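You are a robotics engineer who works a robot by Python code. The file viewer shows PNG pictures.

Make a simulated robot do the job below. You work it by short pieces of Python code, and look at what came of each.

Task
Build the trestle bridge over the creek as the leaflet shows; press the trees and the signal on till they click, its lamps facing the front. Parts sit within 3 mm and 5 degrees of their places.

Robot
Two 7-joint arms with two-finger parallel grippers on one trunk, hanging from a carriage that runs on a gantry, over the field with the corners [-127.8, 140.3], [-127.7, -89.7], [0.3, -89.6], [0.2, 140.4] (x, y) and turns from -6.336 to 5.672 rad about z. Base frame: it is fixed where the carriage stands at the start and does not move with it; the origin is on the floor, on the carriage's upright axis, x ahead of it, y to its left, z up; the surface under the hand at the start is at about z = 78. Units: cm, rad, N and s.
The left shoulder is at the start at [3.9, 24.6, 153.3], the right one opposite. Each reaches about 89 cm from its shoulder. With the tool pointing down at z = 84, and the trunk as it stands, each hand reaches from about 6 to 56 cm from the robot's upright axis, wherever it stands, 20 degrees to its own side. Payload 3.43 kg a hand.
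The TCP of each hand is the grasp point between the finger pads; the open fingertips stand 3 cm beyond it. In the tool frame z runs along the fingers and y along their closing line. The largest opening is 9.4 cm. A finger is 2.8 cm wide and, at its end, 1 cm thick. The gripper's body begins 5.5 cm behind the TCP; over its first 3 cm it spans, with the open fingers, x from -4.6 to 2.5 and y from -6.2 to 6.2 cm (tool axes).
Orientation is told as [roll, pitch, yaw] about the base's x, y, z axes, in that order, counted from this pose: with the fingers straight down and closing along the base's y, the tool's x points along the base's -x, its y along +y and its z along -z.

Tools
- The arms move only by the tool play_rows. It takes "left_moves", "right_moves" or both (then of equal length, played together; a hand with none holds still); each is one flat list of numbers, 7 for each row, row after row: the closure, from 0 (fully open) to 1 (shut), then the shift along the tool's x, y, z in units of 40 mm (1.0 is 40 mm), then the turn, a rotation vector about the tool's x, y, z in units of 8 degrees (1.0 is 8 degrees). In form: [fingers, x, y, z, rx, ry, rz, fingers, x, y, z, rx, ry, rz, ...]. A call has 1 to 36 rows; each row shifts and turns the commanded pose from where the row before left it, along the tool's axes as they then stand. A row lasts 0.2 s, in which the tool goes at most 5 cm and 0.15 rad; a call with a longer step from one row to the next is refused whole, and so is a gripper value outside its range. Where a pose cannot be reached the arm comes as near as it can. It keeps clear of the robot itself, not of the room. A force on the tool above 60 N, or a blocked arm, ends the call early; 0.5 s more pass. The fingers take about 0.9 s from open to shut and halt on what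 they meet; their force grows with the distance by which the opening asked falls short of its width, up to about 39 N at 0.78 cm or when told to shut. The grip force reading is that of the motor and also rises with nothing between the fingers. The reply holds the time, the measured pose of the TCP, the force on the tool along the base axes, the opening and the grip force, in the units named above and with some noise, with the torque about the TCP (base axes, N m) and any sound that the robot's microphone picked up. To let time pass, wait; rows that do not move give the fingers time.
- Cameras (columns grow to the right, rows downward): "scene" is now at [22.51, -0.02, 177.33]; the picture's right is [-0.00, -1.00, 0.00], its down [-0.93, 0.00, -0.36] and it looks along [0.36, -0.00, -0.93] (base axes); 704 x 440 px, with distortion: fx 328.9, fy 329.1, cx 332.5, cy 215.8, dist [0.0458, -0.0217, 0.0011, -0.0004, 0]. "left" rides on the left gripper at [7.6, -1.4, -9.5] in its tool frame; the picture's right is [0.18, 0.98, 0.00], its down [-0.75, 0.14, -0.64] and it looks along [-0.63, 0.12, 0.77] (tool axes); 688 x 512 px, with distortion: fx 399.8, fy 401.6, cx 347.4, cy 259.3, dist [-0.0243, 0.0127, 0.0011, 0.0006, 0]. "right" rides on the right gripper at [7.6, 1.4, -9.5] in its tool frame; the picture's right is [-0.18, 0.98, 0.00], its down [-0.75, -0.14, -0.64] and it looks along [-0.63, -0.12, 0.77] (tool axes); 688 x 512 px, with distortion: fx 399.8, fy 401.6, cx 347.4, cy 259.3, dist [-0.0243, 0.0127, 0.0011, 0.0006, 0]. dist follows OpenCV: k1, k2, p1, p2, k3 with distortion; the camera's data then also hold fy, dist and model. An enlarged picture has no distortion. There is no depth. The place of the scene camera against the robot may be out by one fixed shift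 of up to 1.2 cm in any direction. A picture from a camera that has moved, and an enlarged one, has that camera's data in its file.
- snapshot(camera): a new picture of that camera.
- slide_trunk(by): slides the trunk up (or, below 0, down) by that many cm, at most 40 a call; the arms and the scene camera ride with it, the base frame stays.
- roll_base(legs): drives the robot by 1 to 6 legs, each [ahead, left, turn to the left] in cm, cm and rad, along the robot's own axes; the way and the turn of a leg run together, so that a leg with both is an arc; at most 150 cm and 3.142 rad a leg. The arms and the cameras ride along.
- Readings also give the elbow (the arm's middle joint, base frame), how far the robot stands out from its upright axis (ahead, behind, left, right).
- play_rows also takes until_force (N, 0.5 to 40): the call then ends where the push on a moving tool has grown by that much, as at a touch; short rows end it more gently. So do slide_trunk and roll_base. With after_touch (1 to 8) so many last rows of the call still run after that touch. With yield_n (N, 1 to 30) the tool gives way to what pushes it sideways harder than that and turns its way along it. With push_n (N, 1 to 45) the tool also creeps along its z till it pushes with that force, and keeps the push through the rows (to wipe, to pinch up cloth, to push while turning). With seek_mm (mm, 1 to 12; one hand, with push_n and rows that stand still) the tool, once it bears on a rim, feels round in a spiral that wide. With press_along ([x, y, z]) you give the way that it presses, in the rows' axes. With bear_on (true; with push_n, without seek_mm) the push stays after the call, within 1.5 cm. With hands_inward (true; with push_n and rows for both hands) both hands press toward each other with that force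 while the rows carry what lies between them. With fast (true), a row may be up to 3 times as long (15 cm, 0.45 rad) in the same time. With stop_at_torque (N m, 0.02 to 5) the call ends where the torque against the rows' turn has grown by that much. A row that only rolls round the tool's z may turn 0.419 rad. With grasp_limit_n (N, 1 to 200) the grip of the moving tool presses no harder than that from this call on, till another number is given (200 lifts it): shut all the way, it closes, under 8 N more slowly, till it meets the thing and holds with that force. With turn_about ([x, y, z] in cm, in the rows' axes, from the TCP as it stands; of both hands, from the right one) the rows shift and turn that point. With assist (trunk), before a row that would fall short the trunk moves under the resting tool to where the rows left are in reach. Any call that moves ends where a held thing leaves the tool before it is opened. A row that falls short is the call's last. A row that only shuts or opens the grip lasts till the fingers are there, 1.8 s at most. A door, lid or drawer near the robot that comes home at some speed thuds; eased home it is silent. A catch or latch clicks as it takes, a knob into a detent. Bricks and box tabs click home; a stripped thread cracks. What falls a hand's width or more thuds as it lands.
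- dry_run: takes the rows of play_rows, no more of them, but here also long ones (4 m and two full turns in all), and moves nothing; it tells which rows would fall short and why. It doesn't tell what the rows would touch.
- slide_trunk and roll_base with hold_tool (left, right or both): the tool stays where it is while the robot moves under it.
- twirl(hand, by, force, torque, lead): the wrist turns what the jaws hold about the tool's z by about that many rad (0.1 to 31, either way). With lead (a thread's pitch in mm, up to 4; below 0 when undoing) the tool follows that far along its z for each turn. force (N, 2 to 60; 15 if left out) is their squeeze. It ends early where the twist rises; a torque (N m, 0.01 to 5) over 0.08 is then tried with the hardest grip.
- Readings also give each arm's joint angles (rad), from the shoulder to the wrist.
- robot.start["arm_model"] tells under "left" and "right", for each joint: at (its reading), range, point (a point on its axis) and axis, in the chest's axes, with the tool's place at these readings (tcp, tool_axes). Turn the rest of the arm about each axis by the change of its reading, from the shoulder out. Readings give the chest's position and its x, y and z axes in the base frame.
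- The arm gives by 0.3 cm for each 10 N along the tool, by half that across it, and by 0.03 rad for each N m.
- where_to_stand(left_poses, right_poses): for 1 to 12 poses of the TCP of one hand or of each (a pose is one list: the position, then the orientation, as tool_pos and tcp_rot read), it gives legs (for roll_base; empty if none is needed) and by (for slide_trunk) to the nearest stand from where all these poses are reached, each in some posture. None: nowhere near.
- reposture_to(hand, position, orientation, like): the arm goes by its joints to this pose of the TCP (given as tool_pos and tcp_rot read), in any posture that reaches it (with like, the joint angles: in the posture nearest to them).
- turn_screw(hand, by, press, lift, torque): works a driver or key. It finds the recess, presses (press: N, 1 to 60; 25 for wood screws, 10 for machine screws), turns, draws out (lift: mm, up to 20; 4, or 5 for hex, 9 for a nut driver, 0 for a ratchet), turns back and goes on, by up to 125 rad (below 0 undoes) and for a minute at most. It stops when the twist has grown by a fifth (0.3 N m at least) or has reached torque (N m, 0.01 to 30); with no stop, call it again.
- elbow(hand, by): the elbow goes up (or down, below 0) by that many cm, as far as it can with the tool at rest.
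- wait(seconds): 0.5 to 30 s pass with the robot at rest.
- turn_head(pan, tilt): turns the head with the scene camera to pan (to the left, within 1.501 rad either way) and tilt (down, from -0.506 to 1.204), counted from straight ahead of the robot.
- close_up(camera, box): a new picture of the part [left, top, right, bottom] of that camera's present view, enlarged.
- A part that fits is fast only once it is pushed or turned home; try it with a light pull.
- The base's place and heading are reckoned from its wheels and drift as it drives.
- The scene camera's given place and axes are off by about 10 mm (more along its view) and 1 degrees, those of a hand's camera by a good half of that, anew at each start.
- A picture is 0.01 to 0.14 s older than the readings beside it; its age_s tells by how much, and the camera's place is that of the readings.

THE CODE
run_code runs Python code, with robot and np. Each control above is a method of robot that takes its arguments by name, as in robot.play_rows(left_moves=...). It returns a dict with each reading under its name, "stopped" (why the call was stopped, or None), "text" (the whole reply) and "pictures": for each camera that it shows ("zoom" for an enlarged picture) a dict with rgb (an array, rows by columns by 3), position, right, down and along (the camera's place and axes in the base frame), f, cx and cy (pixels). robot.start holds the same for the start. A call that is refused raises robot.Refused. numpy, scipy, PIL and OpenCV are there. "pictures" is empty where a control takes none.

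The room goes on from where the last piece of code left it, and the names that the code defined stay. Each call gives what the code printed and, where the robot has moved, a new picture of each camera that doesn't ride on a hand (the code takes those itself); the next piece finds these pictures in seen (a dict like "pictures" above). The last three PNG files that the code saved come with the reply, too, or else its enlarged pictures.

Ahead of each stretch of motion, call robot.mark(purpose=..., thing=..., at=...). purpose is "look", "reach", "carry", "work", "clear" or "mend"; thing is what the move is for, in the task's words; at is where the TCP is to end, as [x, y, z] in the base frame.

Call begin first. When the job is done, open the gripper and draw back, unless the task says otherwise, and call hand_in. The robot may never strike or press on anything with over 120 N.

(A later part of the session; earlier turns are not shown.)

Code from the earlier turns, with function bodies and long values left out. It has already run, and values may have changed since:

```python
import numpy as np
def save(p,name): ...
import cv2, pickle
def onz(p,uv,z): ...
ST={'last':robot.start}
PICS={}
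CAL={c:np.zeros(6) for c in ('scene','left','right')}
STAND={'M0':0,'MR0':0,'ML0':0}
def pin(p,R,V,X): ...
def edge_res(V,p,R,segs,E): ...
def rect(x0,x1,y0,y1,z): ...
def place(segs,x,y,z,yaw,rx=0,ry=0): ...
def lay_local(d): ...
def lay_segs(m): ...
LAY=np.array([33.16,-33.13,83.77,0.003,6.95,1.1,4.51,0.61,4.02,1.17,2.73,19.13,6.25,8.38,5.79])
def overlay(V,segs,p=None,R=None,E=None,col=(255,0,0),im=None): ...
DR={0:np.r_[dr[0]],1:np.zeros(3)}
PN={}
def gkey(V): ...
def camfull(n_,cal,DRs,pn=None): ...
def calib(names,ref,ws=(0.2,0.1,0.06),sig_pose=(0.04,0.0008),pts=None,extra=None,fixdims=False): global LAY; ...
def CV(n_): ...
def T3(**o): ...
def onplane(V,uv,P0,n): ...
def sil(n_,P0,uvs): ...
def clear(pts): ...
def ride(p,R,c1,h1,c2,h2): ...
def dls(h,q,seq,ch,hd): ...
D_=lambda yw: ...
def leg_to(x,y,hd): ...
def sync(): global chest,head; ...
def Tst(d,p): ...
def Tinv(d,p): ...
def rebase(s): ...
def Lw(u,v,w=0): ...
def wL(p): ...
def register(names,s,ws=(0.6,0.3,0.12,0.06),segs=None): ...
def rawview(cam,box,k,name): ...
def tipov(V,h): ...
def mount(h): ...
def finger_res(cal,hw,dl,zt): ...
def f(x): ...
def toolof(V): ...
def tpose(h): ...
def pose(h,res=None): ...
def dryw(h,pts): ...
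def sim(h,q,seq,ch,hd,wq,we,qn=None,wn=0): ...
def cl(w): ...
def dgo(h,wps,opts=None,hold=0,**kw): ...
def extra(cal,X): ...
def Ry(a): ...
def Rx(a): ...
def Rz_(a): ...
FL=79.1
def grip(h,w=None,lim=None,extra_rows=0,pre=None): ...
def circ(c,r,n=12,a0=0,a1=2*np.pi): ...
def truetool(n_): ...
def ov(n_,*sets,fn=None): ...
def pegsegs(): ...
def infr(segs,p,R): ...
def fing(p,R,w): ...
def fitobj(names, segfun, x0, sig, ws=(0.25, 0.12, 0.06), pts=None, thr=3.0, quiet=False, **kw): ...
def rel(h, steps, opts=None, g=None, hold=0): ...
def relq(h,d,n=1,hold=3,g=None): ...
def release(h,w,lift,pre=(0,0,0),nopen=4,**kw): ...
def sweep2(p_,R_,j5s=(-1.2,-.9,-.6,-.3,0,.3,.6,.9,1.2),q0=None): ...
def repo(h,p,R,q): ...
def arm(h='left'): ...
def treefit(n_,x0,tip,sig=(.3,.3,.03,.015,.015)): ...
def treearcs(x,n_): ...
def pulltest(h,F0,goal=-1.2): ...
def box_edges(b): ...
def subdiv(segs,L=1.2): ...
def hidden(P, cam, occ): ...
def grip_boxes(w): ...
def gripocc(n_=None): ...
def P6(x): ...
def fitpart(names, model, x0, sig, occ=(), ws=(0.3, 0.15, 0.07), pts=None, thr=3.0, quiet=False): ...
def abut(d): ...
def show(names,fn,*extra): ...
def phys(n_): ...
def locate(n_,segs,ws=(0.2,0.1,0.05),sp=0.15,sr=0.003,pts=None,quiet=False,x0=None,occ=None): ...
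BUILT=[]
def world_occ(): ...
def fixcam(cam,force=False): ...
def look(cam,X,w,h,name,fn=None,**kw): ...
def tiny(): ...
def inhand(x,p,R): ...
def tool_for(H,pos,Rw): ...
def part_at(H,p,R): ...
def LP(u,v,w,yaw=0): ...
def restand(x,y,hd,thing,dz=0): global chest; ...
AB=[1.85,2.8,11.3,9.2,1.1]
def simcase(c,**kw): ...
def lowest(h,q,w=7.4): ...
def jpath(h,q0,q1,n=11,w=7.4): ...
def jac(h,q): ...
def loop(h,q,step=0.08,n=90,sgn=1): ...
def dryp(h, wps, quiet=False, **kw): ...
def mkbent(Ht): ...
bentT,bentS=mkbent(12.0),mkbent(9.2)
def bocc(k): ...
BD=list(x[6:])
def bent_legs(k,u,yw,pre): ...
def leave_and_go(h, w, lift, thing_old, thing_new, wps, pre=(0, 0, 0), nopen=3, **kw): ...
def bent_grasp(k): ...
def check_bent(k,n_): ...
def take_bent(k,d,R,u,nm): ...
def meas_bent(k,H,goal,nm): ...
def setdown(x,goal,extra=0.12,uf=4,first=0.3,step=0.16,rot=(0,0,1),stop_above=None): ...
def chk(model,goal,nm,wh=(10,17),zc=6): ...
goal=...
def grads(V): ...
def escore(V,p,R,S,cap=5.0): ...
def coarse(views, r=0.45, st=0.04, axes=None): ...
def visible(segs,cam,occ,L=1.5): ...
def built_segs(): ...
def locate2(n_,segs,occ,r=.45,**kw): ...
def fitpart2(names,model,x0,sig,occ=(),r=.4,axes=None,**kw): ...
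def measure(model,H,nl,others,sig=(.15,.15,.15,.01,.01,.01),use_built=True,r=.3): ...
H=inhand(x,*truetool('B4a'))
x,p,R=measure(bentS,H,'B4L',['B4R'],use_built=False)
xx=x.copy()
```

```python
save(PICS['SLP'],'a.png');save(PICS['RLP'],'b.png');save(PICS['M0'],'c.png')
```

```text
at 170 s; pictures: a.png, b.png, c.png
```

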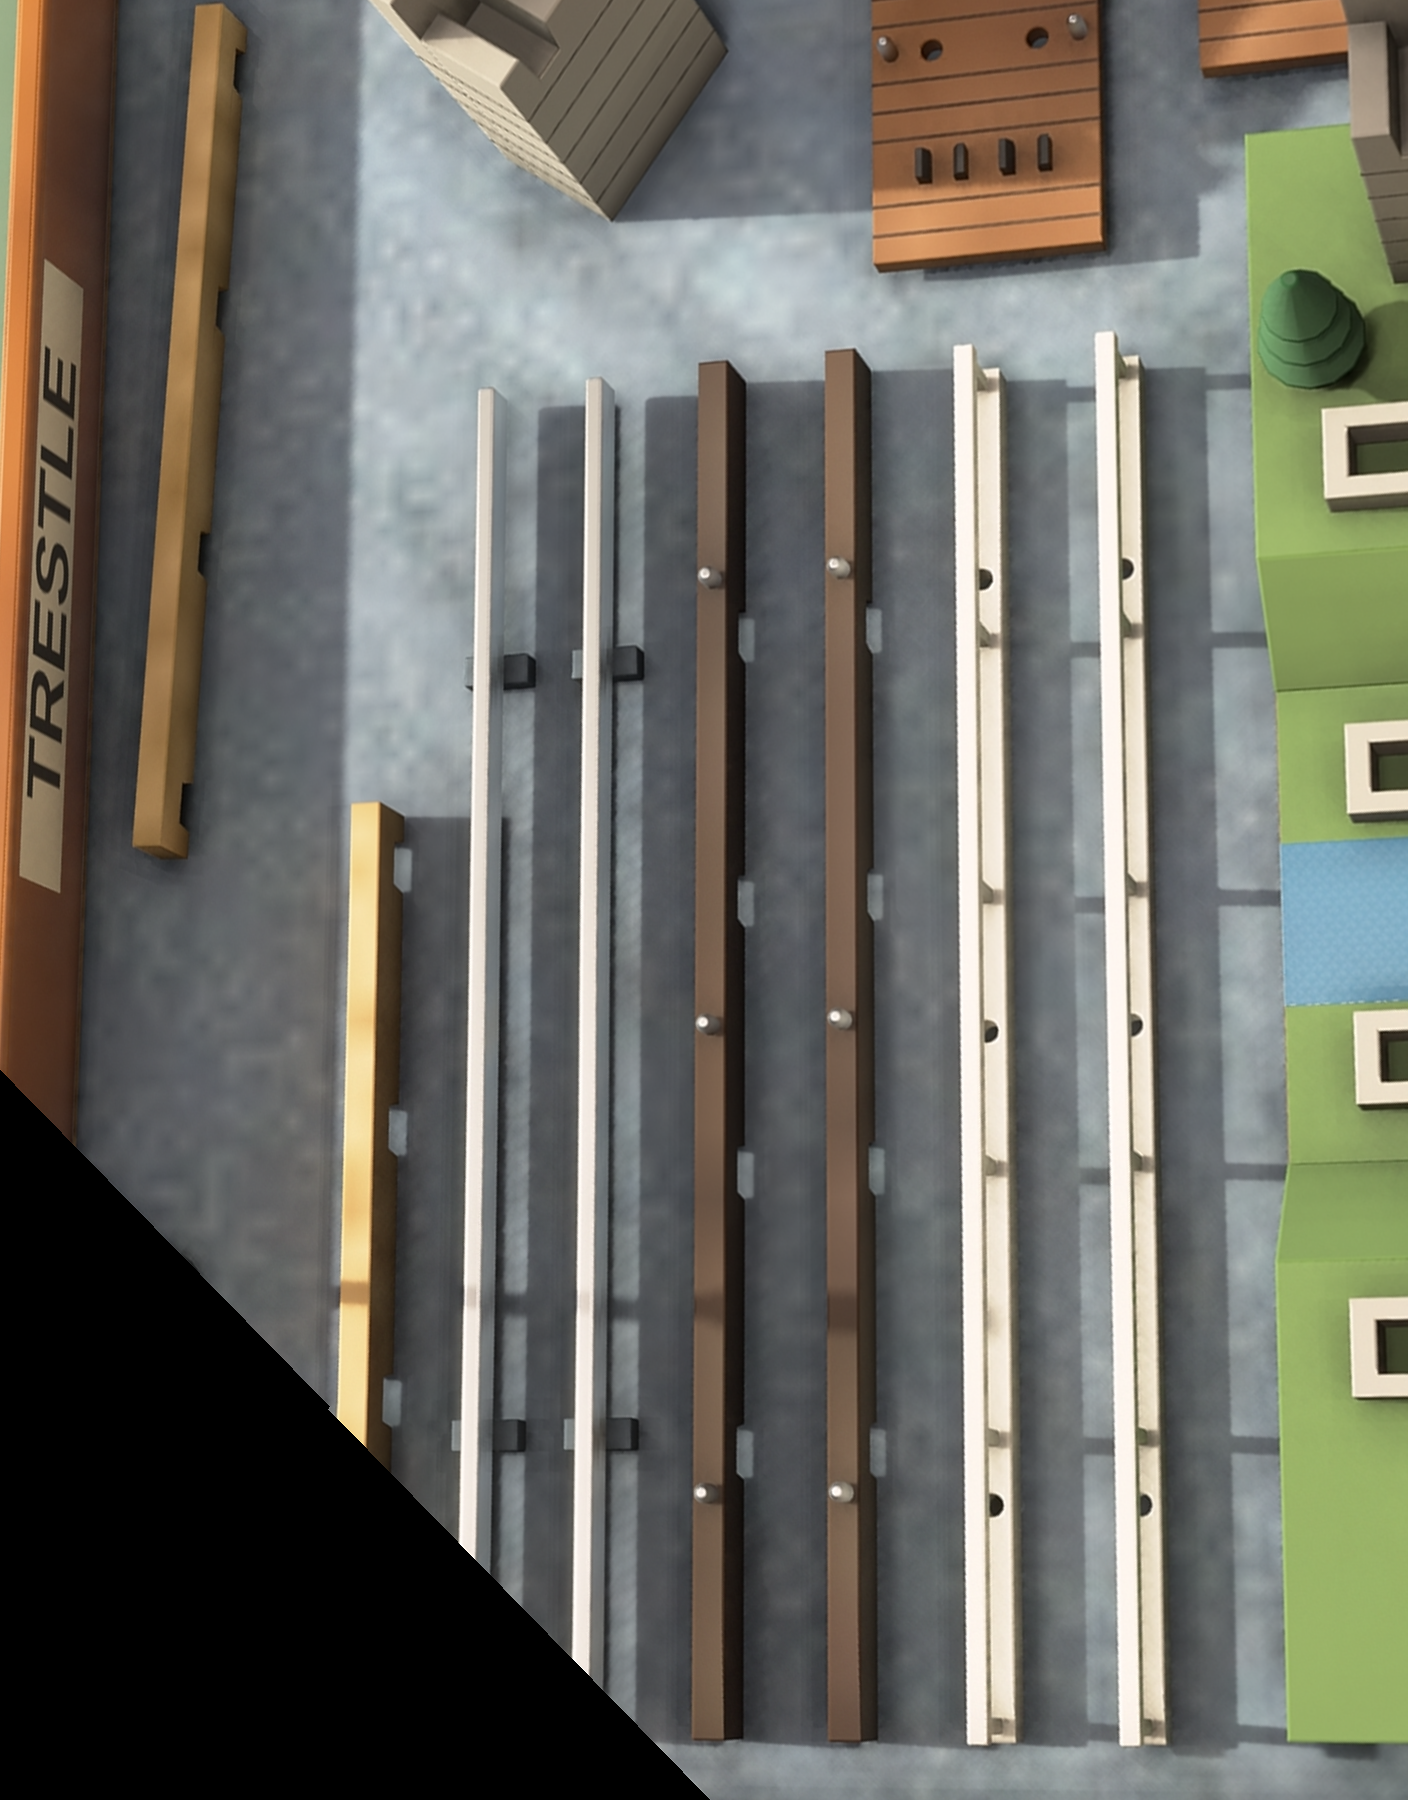

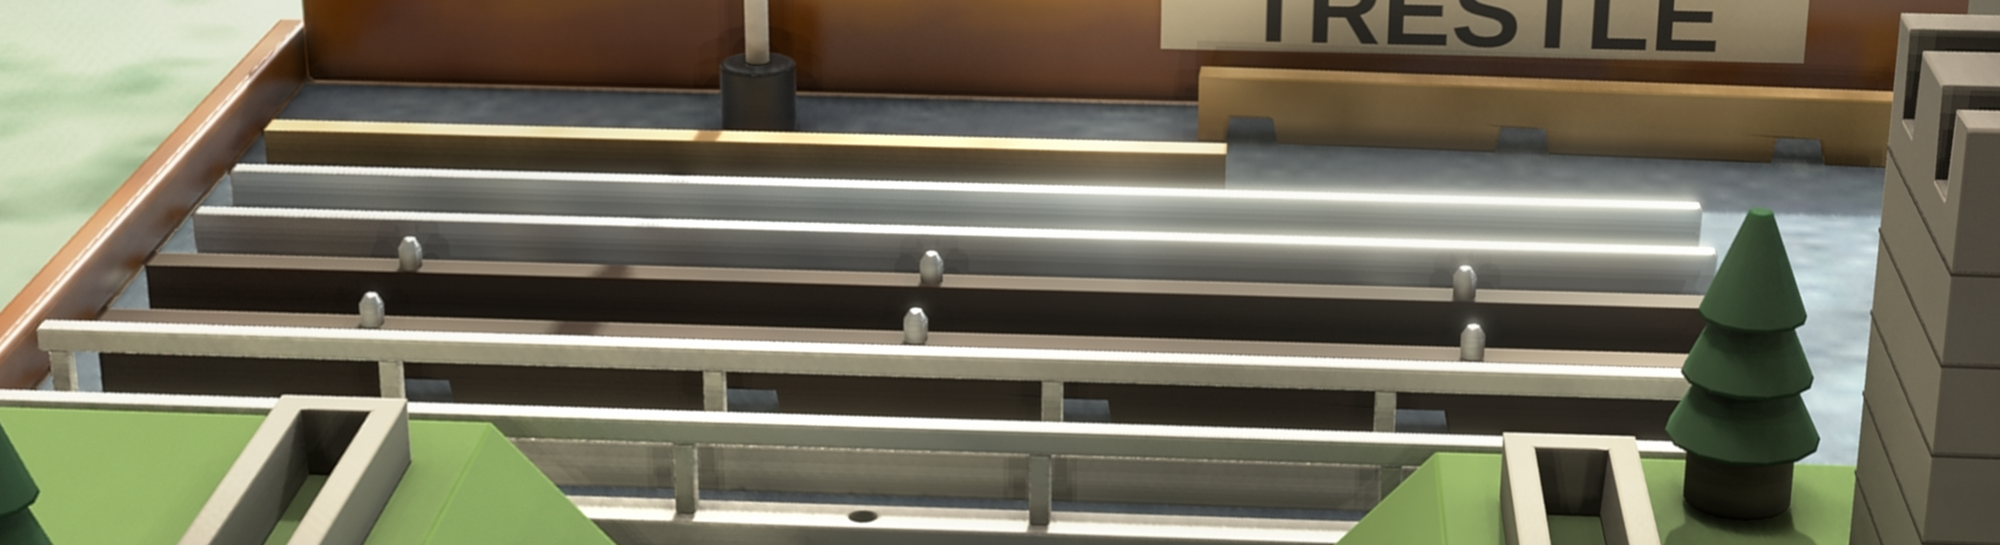

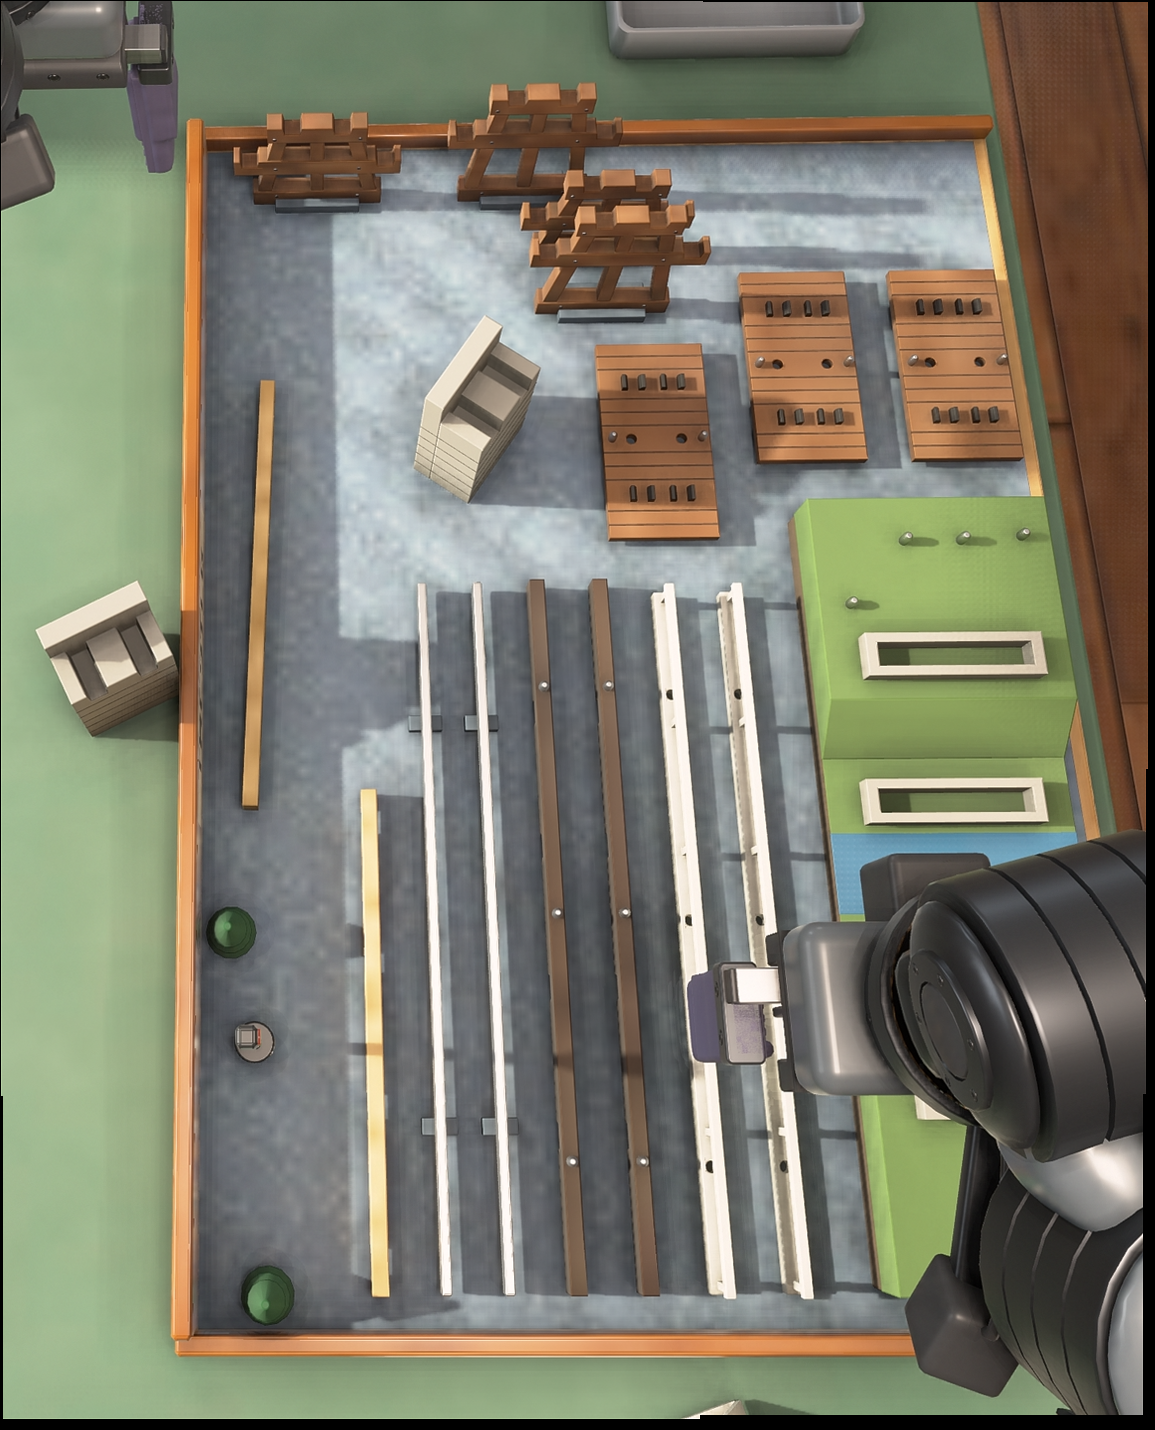

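```python
print(T3(SLP=(135,847),M0=(243,806),RLP=(1199,70)))
print(T3(SLP=(160,850),M0=(258,806),RLP=(1199,80)))
print(T3(SLP=(221,5),M0=(274,381)))
print(onz(CV('SLP'),[(187,857),(246,52)],FL))
print('brace2',T3(SLP=(380,802),M0=(376,789),RLP=(1226,155)),T3(M0=(389,1296),RLP=(266,131)))
print('rail1',T3(SLP=(493,388),M0=(425,584),RLP=(1700,210)),T3(M0=(451,1294),RLP=(232,172)))
print('rail2',T3(SLP=(601,378),M0=(481,583),RLP=(1714,255)),T3(M0=(514,1294),RLP=(196,214)))
print('str1',T3(SLP=(728,361),M0=(543,579)),T3(SLP=(724,1739),M0=(587,1295),RLP=(147,265)))
print('str2',T3(SLP=(856,349),M0=(606,579)),T3(SLP=(860,1739),M0=(659,1295)))
print('pins',T3(SLP=(705,575),M0=(545,685),RLP=(1465,267)),T3(SLP=(704,1023),M0=(558,912),RLP=(931,252)),T3(SLP=(702,1493),M0=(573,1161),RLP=(409,238)))
print('rlg1',T3(SLP=(975,345),M0=(674,584)),T3(SLP=(987,1744),M0=(735,1298),RLP=(39,330)))
print('rlg2',T3(SLP=(1116,332),M0=(741,583)),T3(SLP=(1139,1745),M0=(813,1298)))
```

```text
(array([37.11,  3.52, 80.82]), np.float64(0.02))
(array([37.08,  2.78, 80.78]), np.float64(0.09))
(array([60.88,  1.68, 80.84]), np.float64(0.03))
[[37.14  2.77 79.1 ]
 [60.21  1.66 79.1 ]]
brace2 (array([37.9 , -3.44, 80.88]), np.float64(0.03)) (array([14.11, -3.32, 80.86]), np.float64(0.01))
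rail1 (array([48.93, -6.43, 80.85]), np.float64(0.02)) (array([14.15, -6.28, 80.82]), np.float64(0.02))
rail2 (array([48.91, -9.46, 80.88]), np.float64(0.01)) (array([14.15, -9.26, 80.84]), np.float64(0.0))
str1 (array([ 49.13, -12.86,  80.7 ]), np.float64(0.01)) (array([ 14.09, -12.74,  80.88]), np.float64(0.03))
str2 (array([ 49.1 , -16.29,  80.69]), np.float64(0.0)) (array([ 14.09, -16.13,  80.8 ]), np.float64(0.02))
pins (array([ 43.14, -12.49,  81.57]), np.float64(0.03)) (array([ 31.55, -12.43,  81.56]), np.float64(0.04)) (array([ 19.96, -12.39,  81.55]), np.float64(0.03))
rlg1 (array([ 48.44, -19.68,  81.95]), np.float64(0.0)) (array([ 14.05, -19.46,  82.03]), np.float64(0.03))
rlg2 (array([ 48.44, -23.26,  81.92]), np.float64(0.01)) (array([ 14.04, -23.07,  82.05]), np.float64(0.01))
at 170 s; pictures: none, as the robot has not moved
```

```python
def notched(L,t,h,nw,nd,flare=0.1):
    ed=rect(-L,L,-t,t,h);us=[-10.5,-3.5,3.5,10.5];cuts=[-L]+[u+s*(nw+flare) for u in us for s in(-1,1)]+[L]
    for s in (-1,1):
        ed+=[([cuts[2*i],s*t,0],[cuts[2*i+1],s*t,0]) for i in range(5)]
        ed+=[([u-nw,s*t,nd],[u+nw,s*t,nd]) for u in us]+[([u+a*nw,s*t,nd],[u+a*(nw+flare),s*t,0]) for u in us for a in(-1,1)]
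        ed+=[([a*L,s*t,0],[a*L,s*t,h]) for a in(-1,1)]+[([s*L,-t,0],[s*L,t,0])]
    return ed,[(-L,L,-t,t,nd,h)]+[(cuts[2*i],cuts[2*i+1],-t,t,0,h) for i in range(5)]
BRD=[11.9,.38,1.75,.58,.6]
def brace(d):return notched(*(d if len(d) else BRD))
sg=[.2,.2,.1,.02,.002,.003]
nm=['SLP','RLP','M0','S4']
b1=fitpart(nm,brace,[49.0,2.6,FL,-0.046,0,0]+BRD,sg+[.1,.05,.1,.1,.1],ws=(.2,.1,.05));print(b1)
show(['RLP'],'a.png');
b2=fitpart(nm,brace,[26.0,-3.0,FL,-0.004,0,0]+list(b1[6:]),sg+[.1,.05,.1,.01,.01],ws=(.2,.1,.05),occ=[(np.zeros(3),np.eye(3),[(14,49,-6.4,-6,FL,80.85)],0)]);print(b2)
look('right',[44,2.6,80],18,6,'rb',px=1500);save(PICS['rb'],'b.png')
```

```text
fit {'SLP': (229, 0.99), 'RLP': (171, 0.88), 'M0': (114, 0.61)} sd [0.009, 0.004, 0.006, 0.001, 0.002, 0.001, 0.012, 0.003, 0.007, 0.009, 0.015]
[49.01  2.59 79.13 -0.05  0.    0.   11.91  0.41  1.79  0.57  0.71]
fit {'SLP': (156, 0.96), 'RLP': (141, 1.0), 'M0': (147, 0.8)} sd [0.008, 0.005, 0.021, 0.001, 0.002, 0.001, 0.009, 0.004, 0.02, 0.008, 0.01]
[25.99 -2.99 79.06 -0.01  0.   -0.   11.91  0.41  1.85  0.57  0.71]
at 170 s; pictures: a.png, b.png
```

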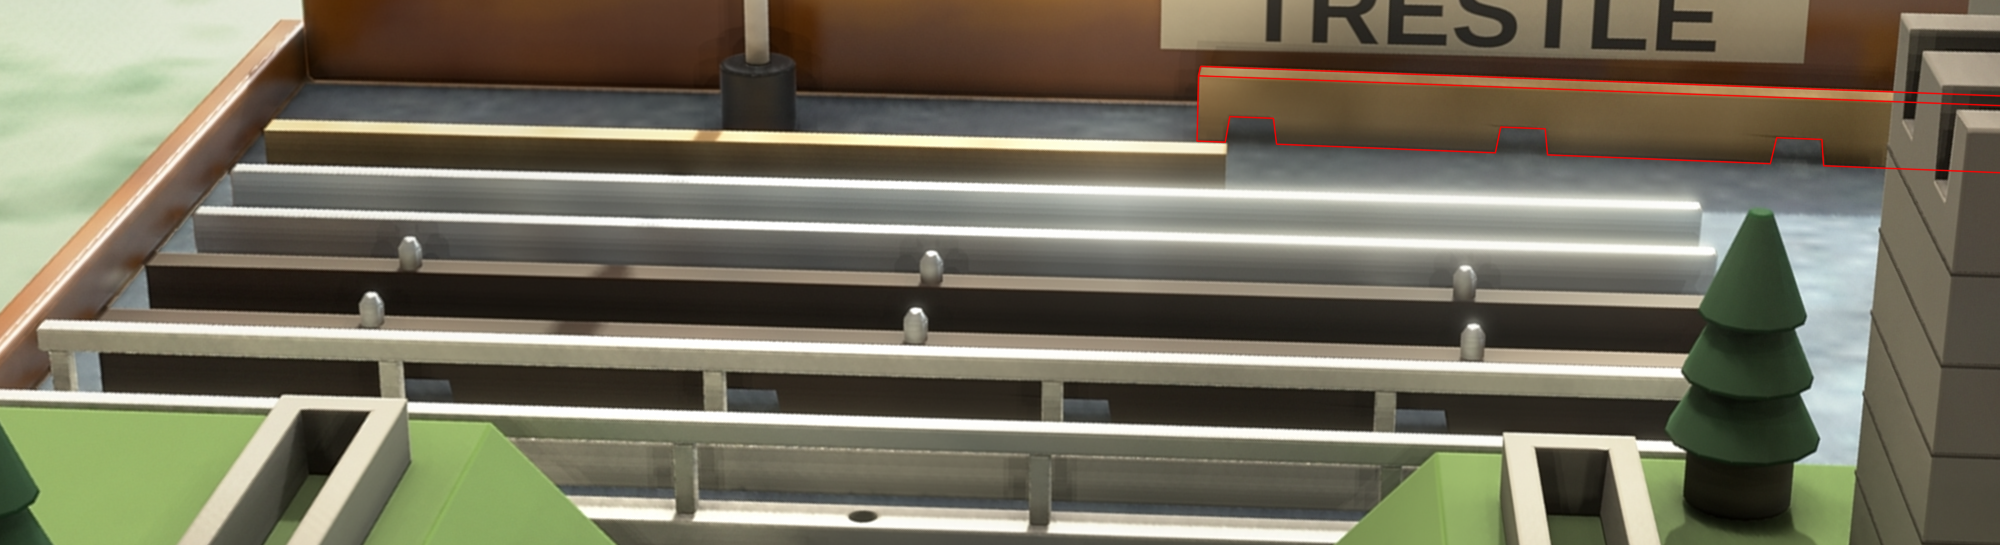

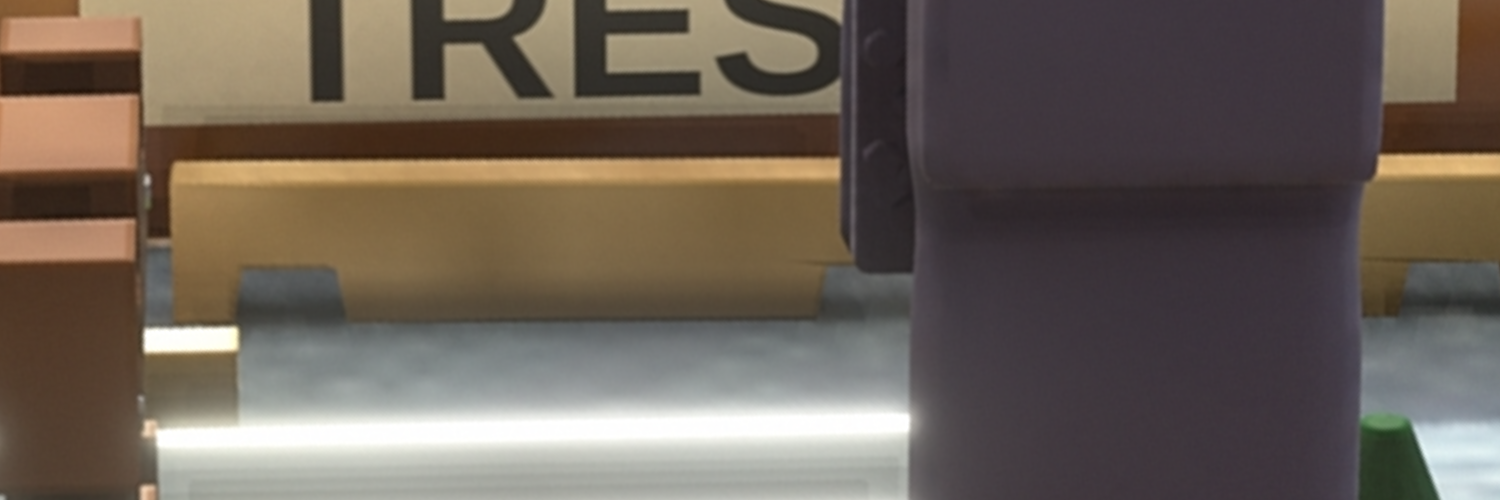

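```python
print(BD, AB)
look('left',Lw(8,0,4.5),13,13,'Lled',px=1300,up=[0,0,1])
locate2('Lled',np.concatenate([lay_segs(LAY)]+built_segs()),world_occ()+[gripocc()])
ov('Lled',np.concatenate(built_segs()),fn='b.png');save(PICS['Lled'],'a.png')
```

```text
[np.float64(0.5001149280458393), np.float64(2.8026111651600396), np.float64(1.5442271029519865), np.float64(0.8435064613907411), np.float64(1.955786142472053), np.float64(4.8033199386138525), np.float64(3.791485170391435), np.float64(5.399547358396673), np.float64(4.458653100434978), np.float64(3.7803222419281113), np.float64(1.5420389717872849)] [1.85, 2.8, 11.3, 9.2, 1.1]
locate Lled shift [ 0.11 -0.17  0.16] rot [ 0.1  -0.3   0.07] 335 in1 0.52
at 170 s; pictures: b.png, a.png
```

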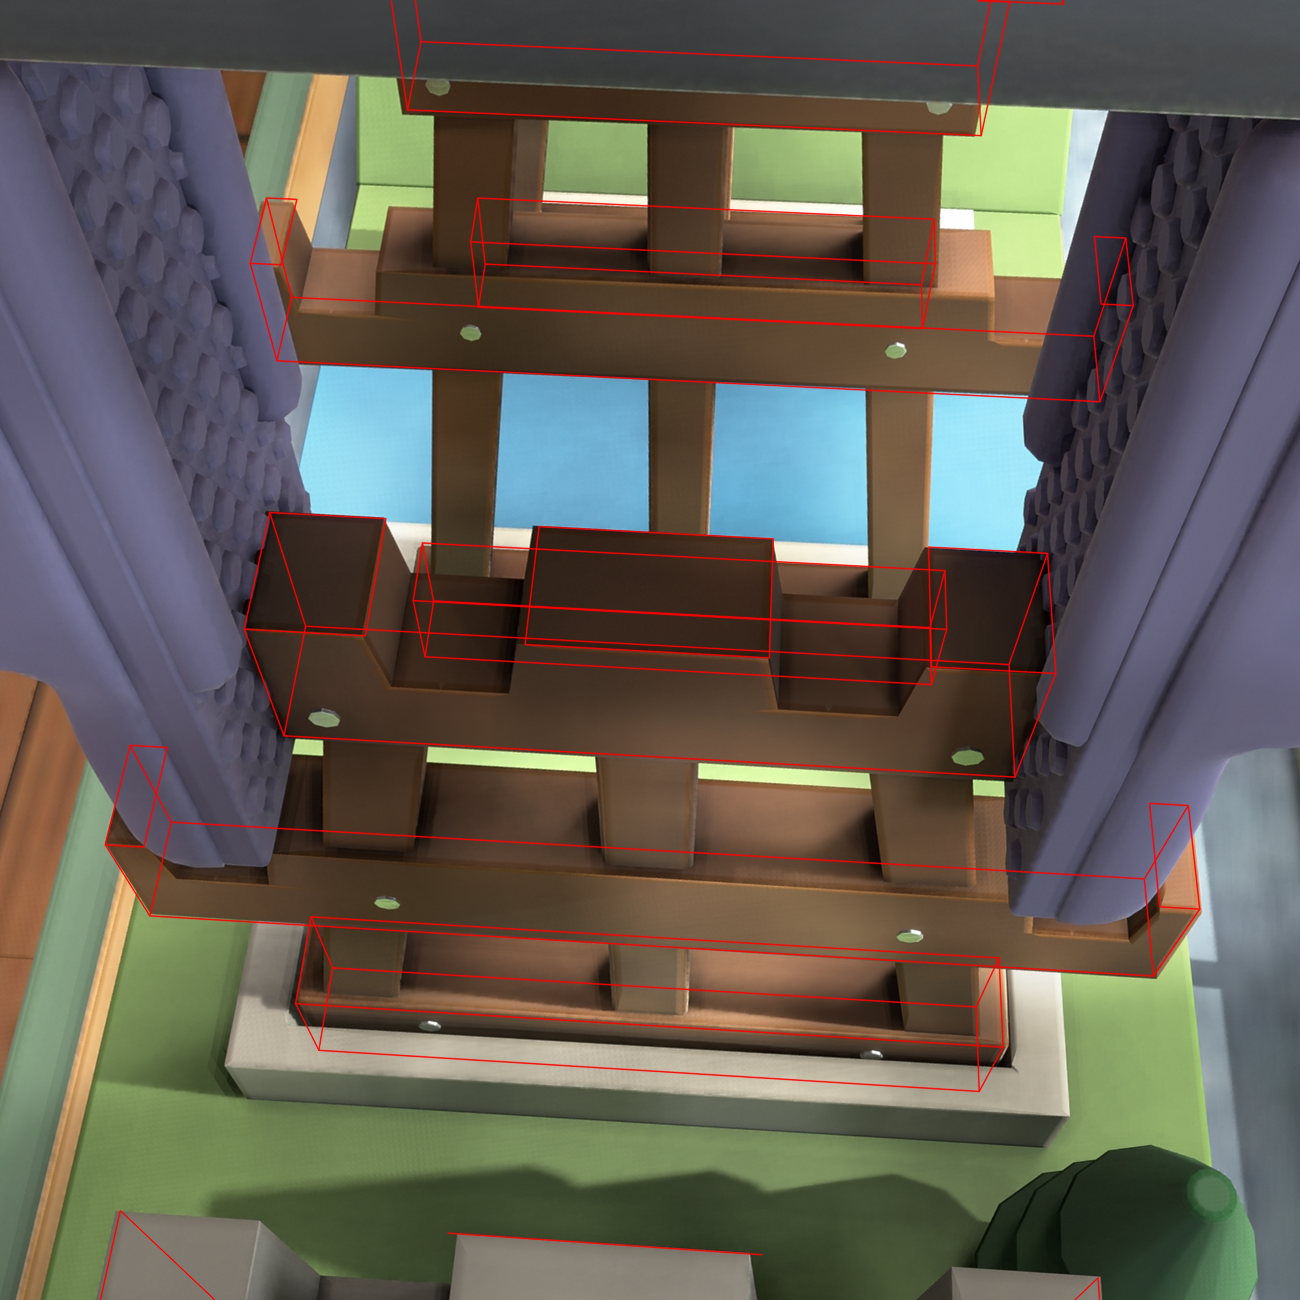

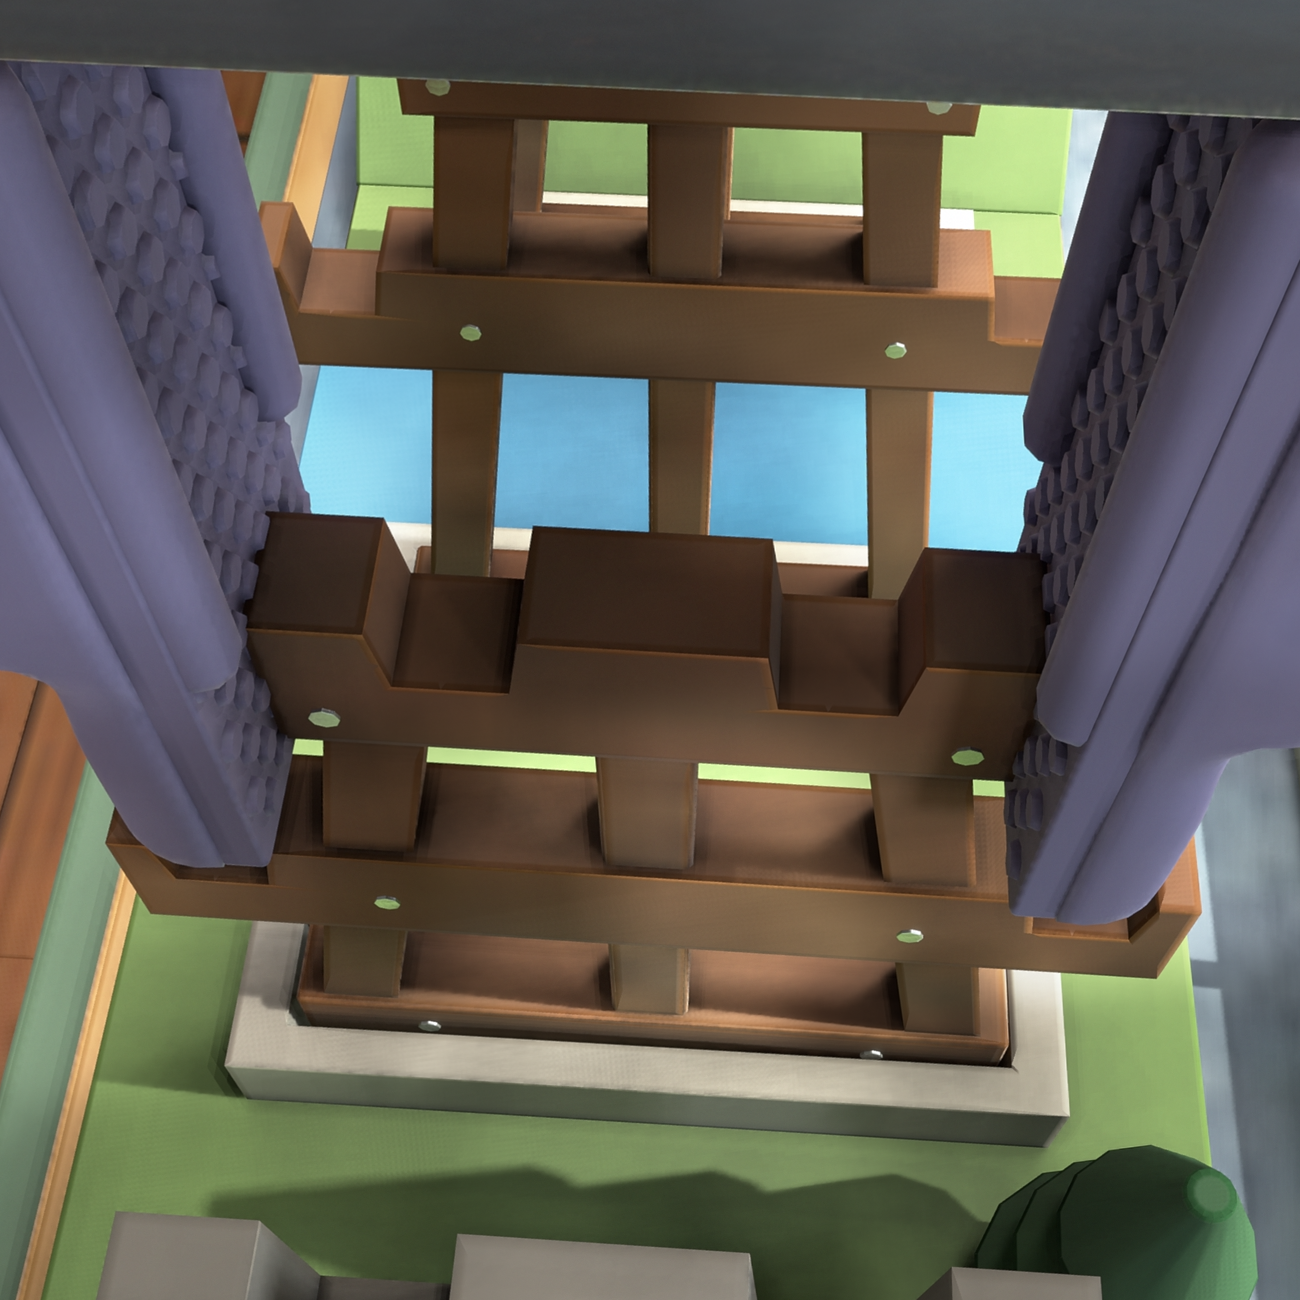

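```python
V=CV('Lled');n=Rz_(LAY[3])[:,0]
for nm_,u,pts in (('ledger t',4.0,[(376,272),(376,314),(299,312),(277,263),(993,297),(993,341)]),('ledger s',11.0,[(272,854),(268,883),(176,878),(1029,933),(1131,941),(1160,908),(1199,911)]),('cap',11.0,[(249,629),(362,633),(391,686),(510,691),(517,645),(768,658),(777,710),(899,715),(925,668)])):
    print(nm_);print(np.round([wL(q) for q in onplane(V,pts,Lw(u,0,0),n)],2))
```

```text
ledger t
[[ 4.   -3.42  5.36]
 [ 4.   -3.51  4.68]
 [ 4.   -4.39  4.65]
 [ 4.   -4.5   5.43]
 [ 4.    3.3   5.43]
 [ 4.    3.42  4.73]]
ledger s
[[11.   -3.31  5.41]
 [11.   -3.47  4.76]
 [11.   -4.32  4.75]
 [11.    3.48  4.65]
 [11.    4.41  4.6 ]
 [11.    4.47  5.37]
 [11.    4.81  5.36]]
cap
[[11.   -2.77  9.2 ]
 [11.   -1.97  9.23]
 [11.   -1.86  8.51]
 [11.   -0.99  8.54]
 [11.   -0.9   9.18]
 [11.    0.84  9.19]
 [11.    0.95  8.48]
 [11.    1.82  8.5 ]
 [11.    1.92  9.17]]
at 170 s; pictures: none, as the robot has not moved
```

```python
BRD=[11.9,.4,1.8,.56,.7]
R180=D_(np.pi)
cand={'b1':(49,2.6,82.5),'b2':(26,-3,82.5),'s1':(31.6,-12.4,82.5),'s2':(31.6,-15.8,82.5),'r1':(31.5,-6.1,82.5),'r2':(31.5,-9.1,82.5),'g1':(31.2,-19.4,83.5),'g2':(31.2,-23,83.5),'d1':(57,-17.5,82.5),'d2':(62,-26,82.5),'d3':(62,-35,82.5),'sig':(25.5,3,90),'pl':(33.4,-37,91),'dl':(21.8,-33,95),'sp':(50.4,-37.8,95)}
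for k,c in cand.items():
    print(k,end=' ');dryp('left',[[((43.8,-33,101),R180),((c[0],c[1],100),R180),(c,R180)]])
arm('left')
```

```text
b1 [21] every row is in reach
b2 [20] every row is in reach
s1 [17] every row is in reach
s2 [16] every row is in reach
r1 [19] every row is in reach
r2 [18] every row is in reach
g1 [15] every row is in reach
g2 [15] every row is in reach
d1 [16] every row is in reach
d2 [16] every row is in reach
d3 [16] every row is in reach
sig [20] every row is in reach
pl [11] every row is in reach
dl [13] every row is in reach
sp [9] every row is in reach
   q [1.25, 0.707, -1.974, 1.71, -0.991, -0.318, 0.134] card clearance 36.2 tool [ 43.78 -32.95  93.64] chest z 145.76
at 170 s; pictures: scene
```

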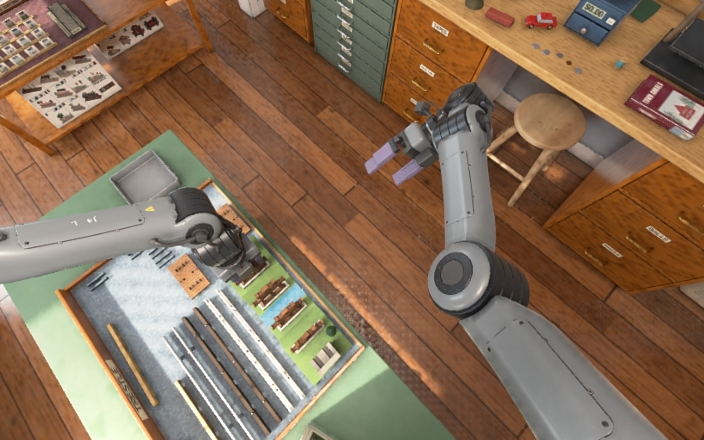

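```python
b1=np.r_[b1[:2],FL,b1[3],0,0];b2=np.r_[b2[:2],FL,b2[3],0,0]
Rb=D_(np.pi+b1[3])
r=leave_and_go('left',7.2,6.0,'short bent','brace',[((45.5,-20,98.5),R180,cl(5.0)),((b1[0],b1[1]-0.1,89.5),Rb,cl(2.6)),((b1[0],b1[1]-0.1,87.0),Rb,cl(2.6))],blend=3)
look('left',b1[:3]+[-2,0,1],14,20,'K1L',px=1200,up=[-1,0,0]);look('right',b1[:3]+[0,0,4],26,12,'K1R',px=1500)
x=fitpart2(['K1L'],brace,b1,[.1,.3,.1,.02,.002,.005],occ=[gripocc()],axes=[[0,1,0],[1,0,0]]);print(x-b1)
show(['K1L'],'a.png');save(PICS['K1R'],'b.png');print(truetool('K1L')[0],pose('left')[0])
```

```text
left pos [49.1   2.28 86.97] rot [0.001, -0.001, 3.096] F [-0.1, 0.1, -1.3] M [0.01, 0.04, 0.0] w 2.6 gf 0.1 elb [45.83, 13.3, 140.16] stop None
   left joints allow a turn about the tool's z of: [2.269, -3.665]
   q [0.986, 1.417, -2.18, 1.703, -0.389, -0.208, -0.682] card clearance 36.2 tool [49.01  2.5  87.16] chest z 145.62
fit {'K1L': (140, 1.0)} sd [0.099, 0.006, 0.064, 0.0, 0.002, 0.005]
[-0.02  0.22  0.17  0.    0.    0.  ]
[49.01  2.5  87.16] [49.01  2.5  87.16]
at 175 s; pictures: scene, a.png, b.png
```

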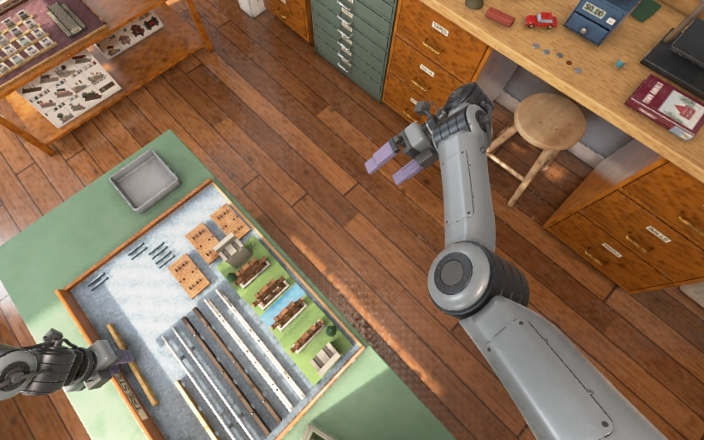

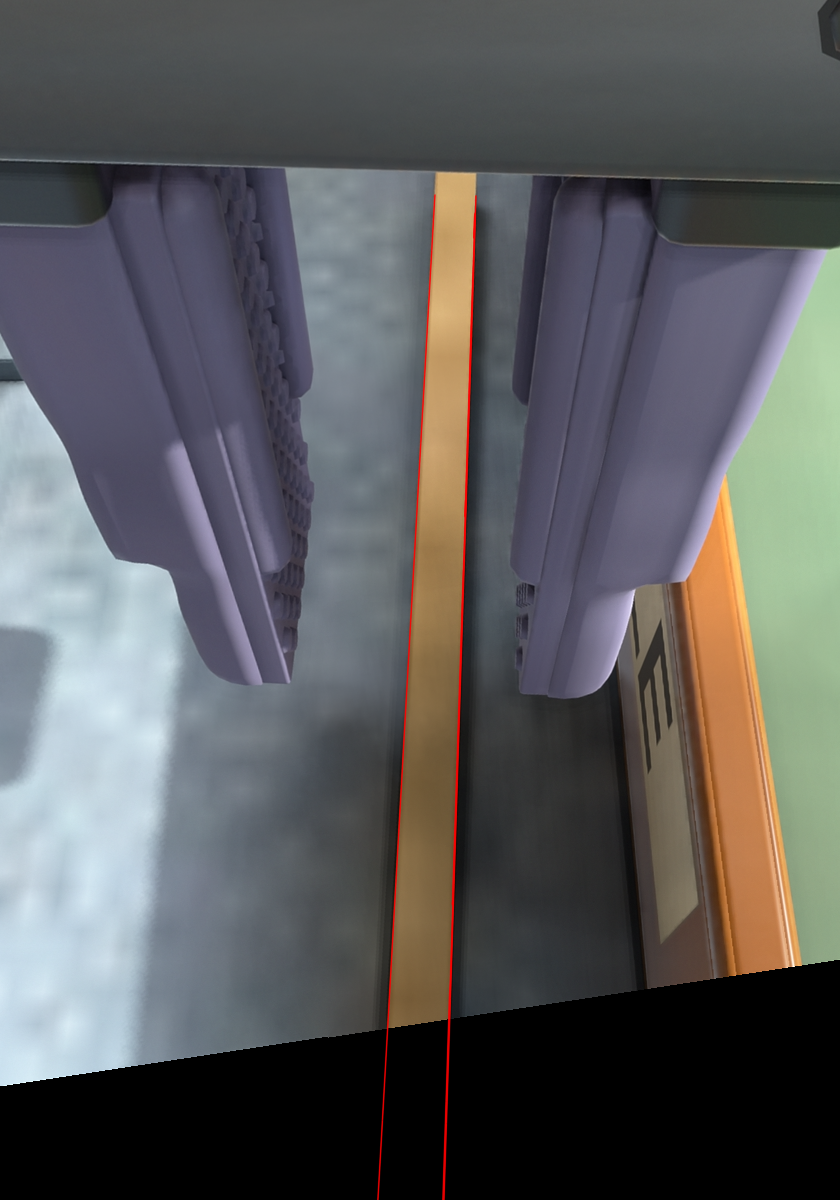

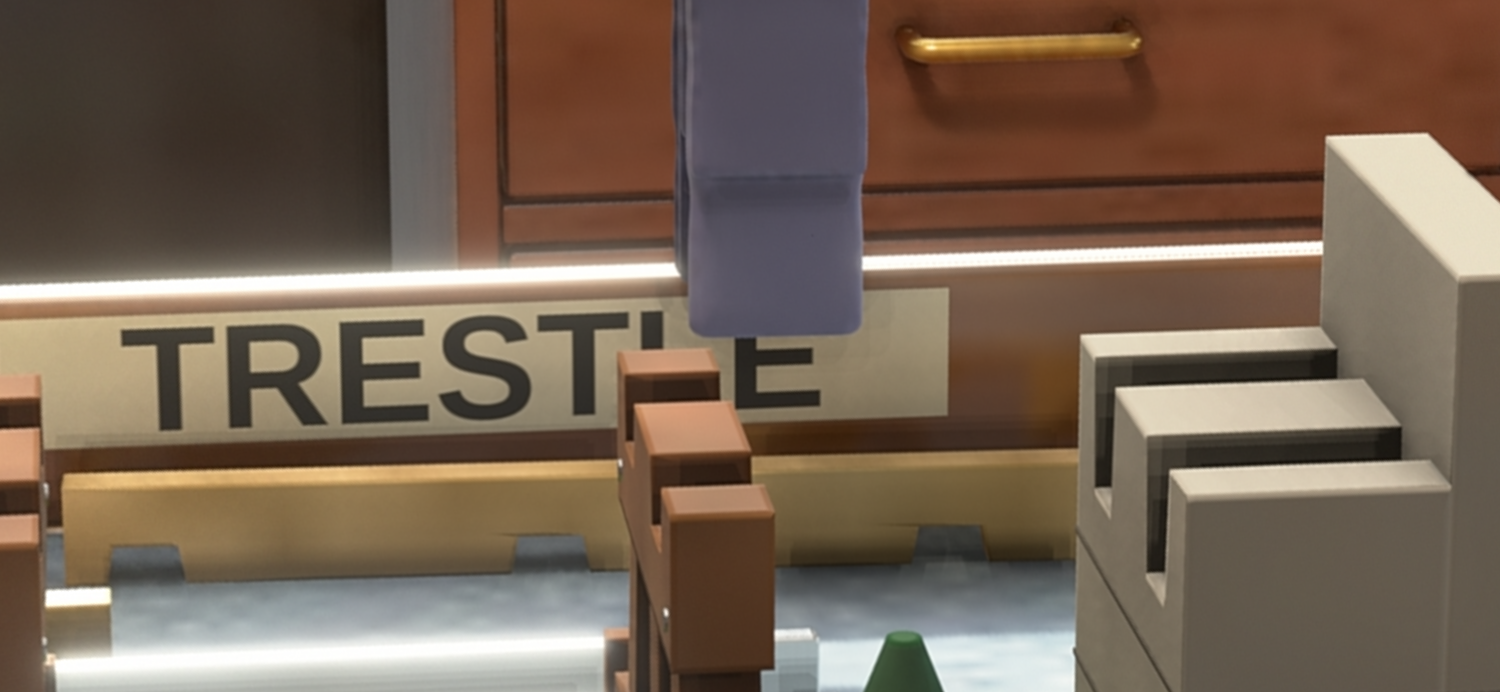

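```python
look('scene',Lw(0,0,5),16,42,'SBR',px=1800);look('scene',[60,-26,81],30,22,'SDK',px=1500);look('right',Lw(0,0,5),42,18,'RBR',px=2000)
p,R=pose('left');d=np.r_[0,x[1]-p[1]-0.03,x[2]+3.4-p[2]]
robot.mark(purpose='reach',thing='brace',at=(p+d).tolist())
r=rel('left',[([0,d[1],-1.2],2),([0,0,d[2]+1.2+0.6],3),([0,0,-0.6],2)],{'until_force':6},hold=1)
look('left',b1[:3]+[-1,0,1],10,14,'K2L',px=1000,up=[-1,0,0]);look('right',b1[:3]+[0,0,2],16,8,'K2R',px=1200)
x=fitpart2(['K2L'],brace,b1,[.1,.3,.2,.02,.002,.005],occ=[gripocc()],axes=[[0,1,0],[1,0,0]]);print(x[:3]-pose('left')[0],x[3])
show(['K2L'],'a.png');save(PICS['K2R'],'b.png');save(PICS['SBR'],'c.png')
```

```text
locate fix_scene shift [-0.02  0.    0.1 ] rot [ 0.   -0.01  0.  ] 449 in1 0.99
left pos [49.12  2.76 82.22] rot [0.001, -0.001, 3.094] F [1.2, -0.8, 0.9] M [0.02, 0.01, 0.02] w 2.6 gf 0.0 elb [46.77, 10.62, 136.23] stop None
   left joints allow a turn about the tool's z of: [2.443, -3.84]
   moved [ 0.07  0.21 -4.57]
fit {'K2L': (95, 0.84)} sd [0.093, 0.005, 0.057, 0.001, 0.002, 0.005]
[-0.02 -0.05 -3.32] -0.04778913424126081
at 177 s; pictures: scene, a.png, b.png, c.png
```

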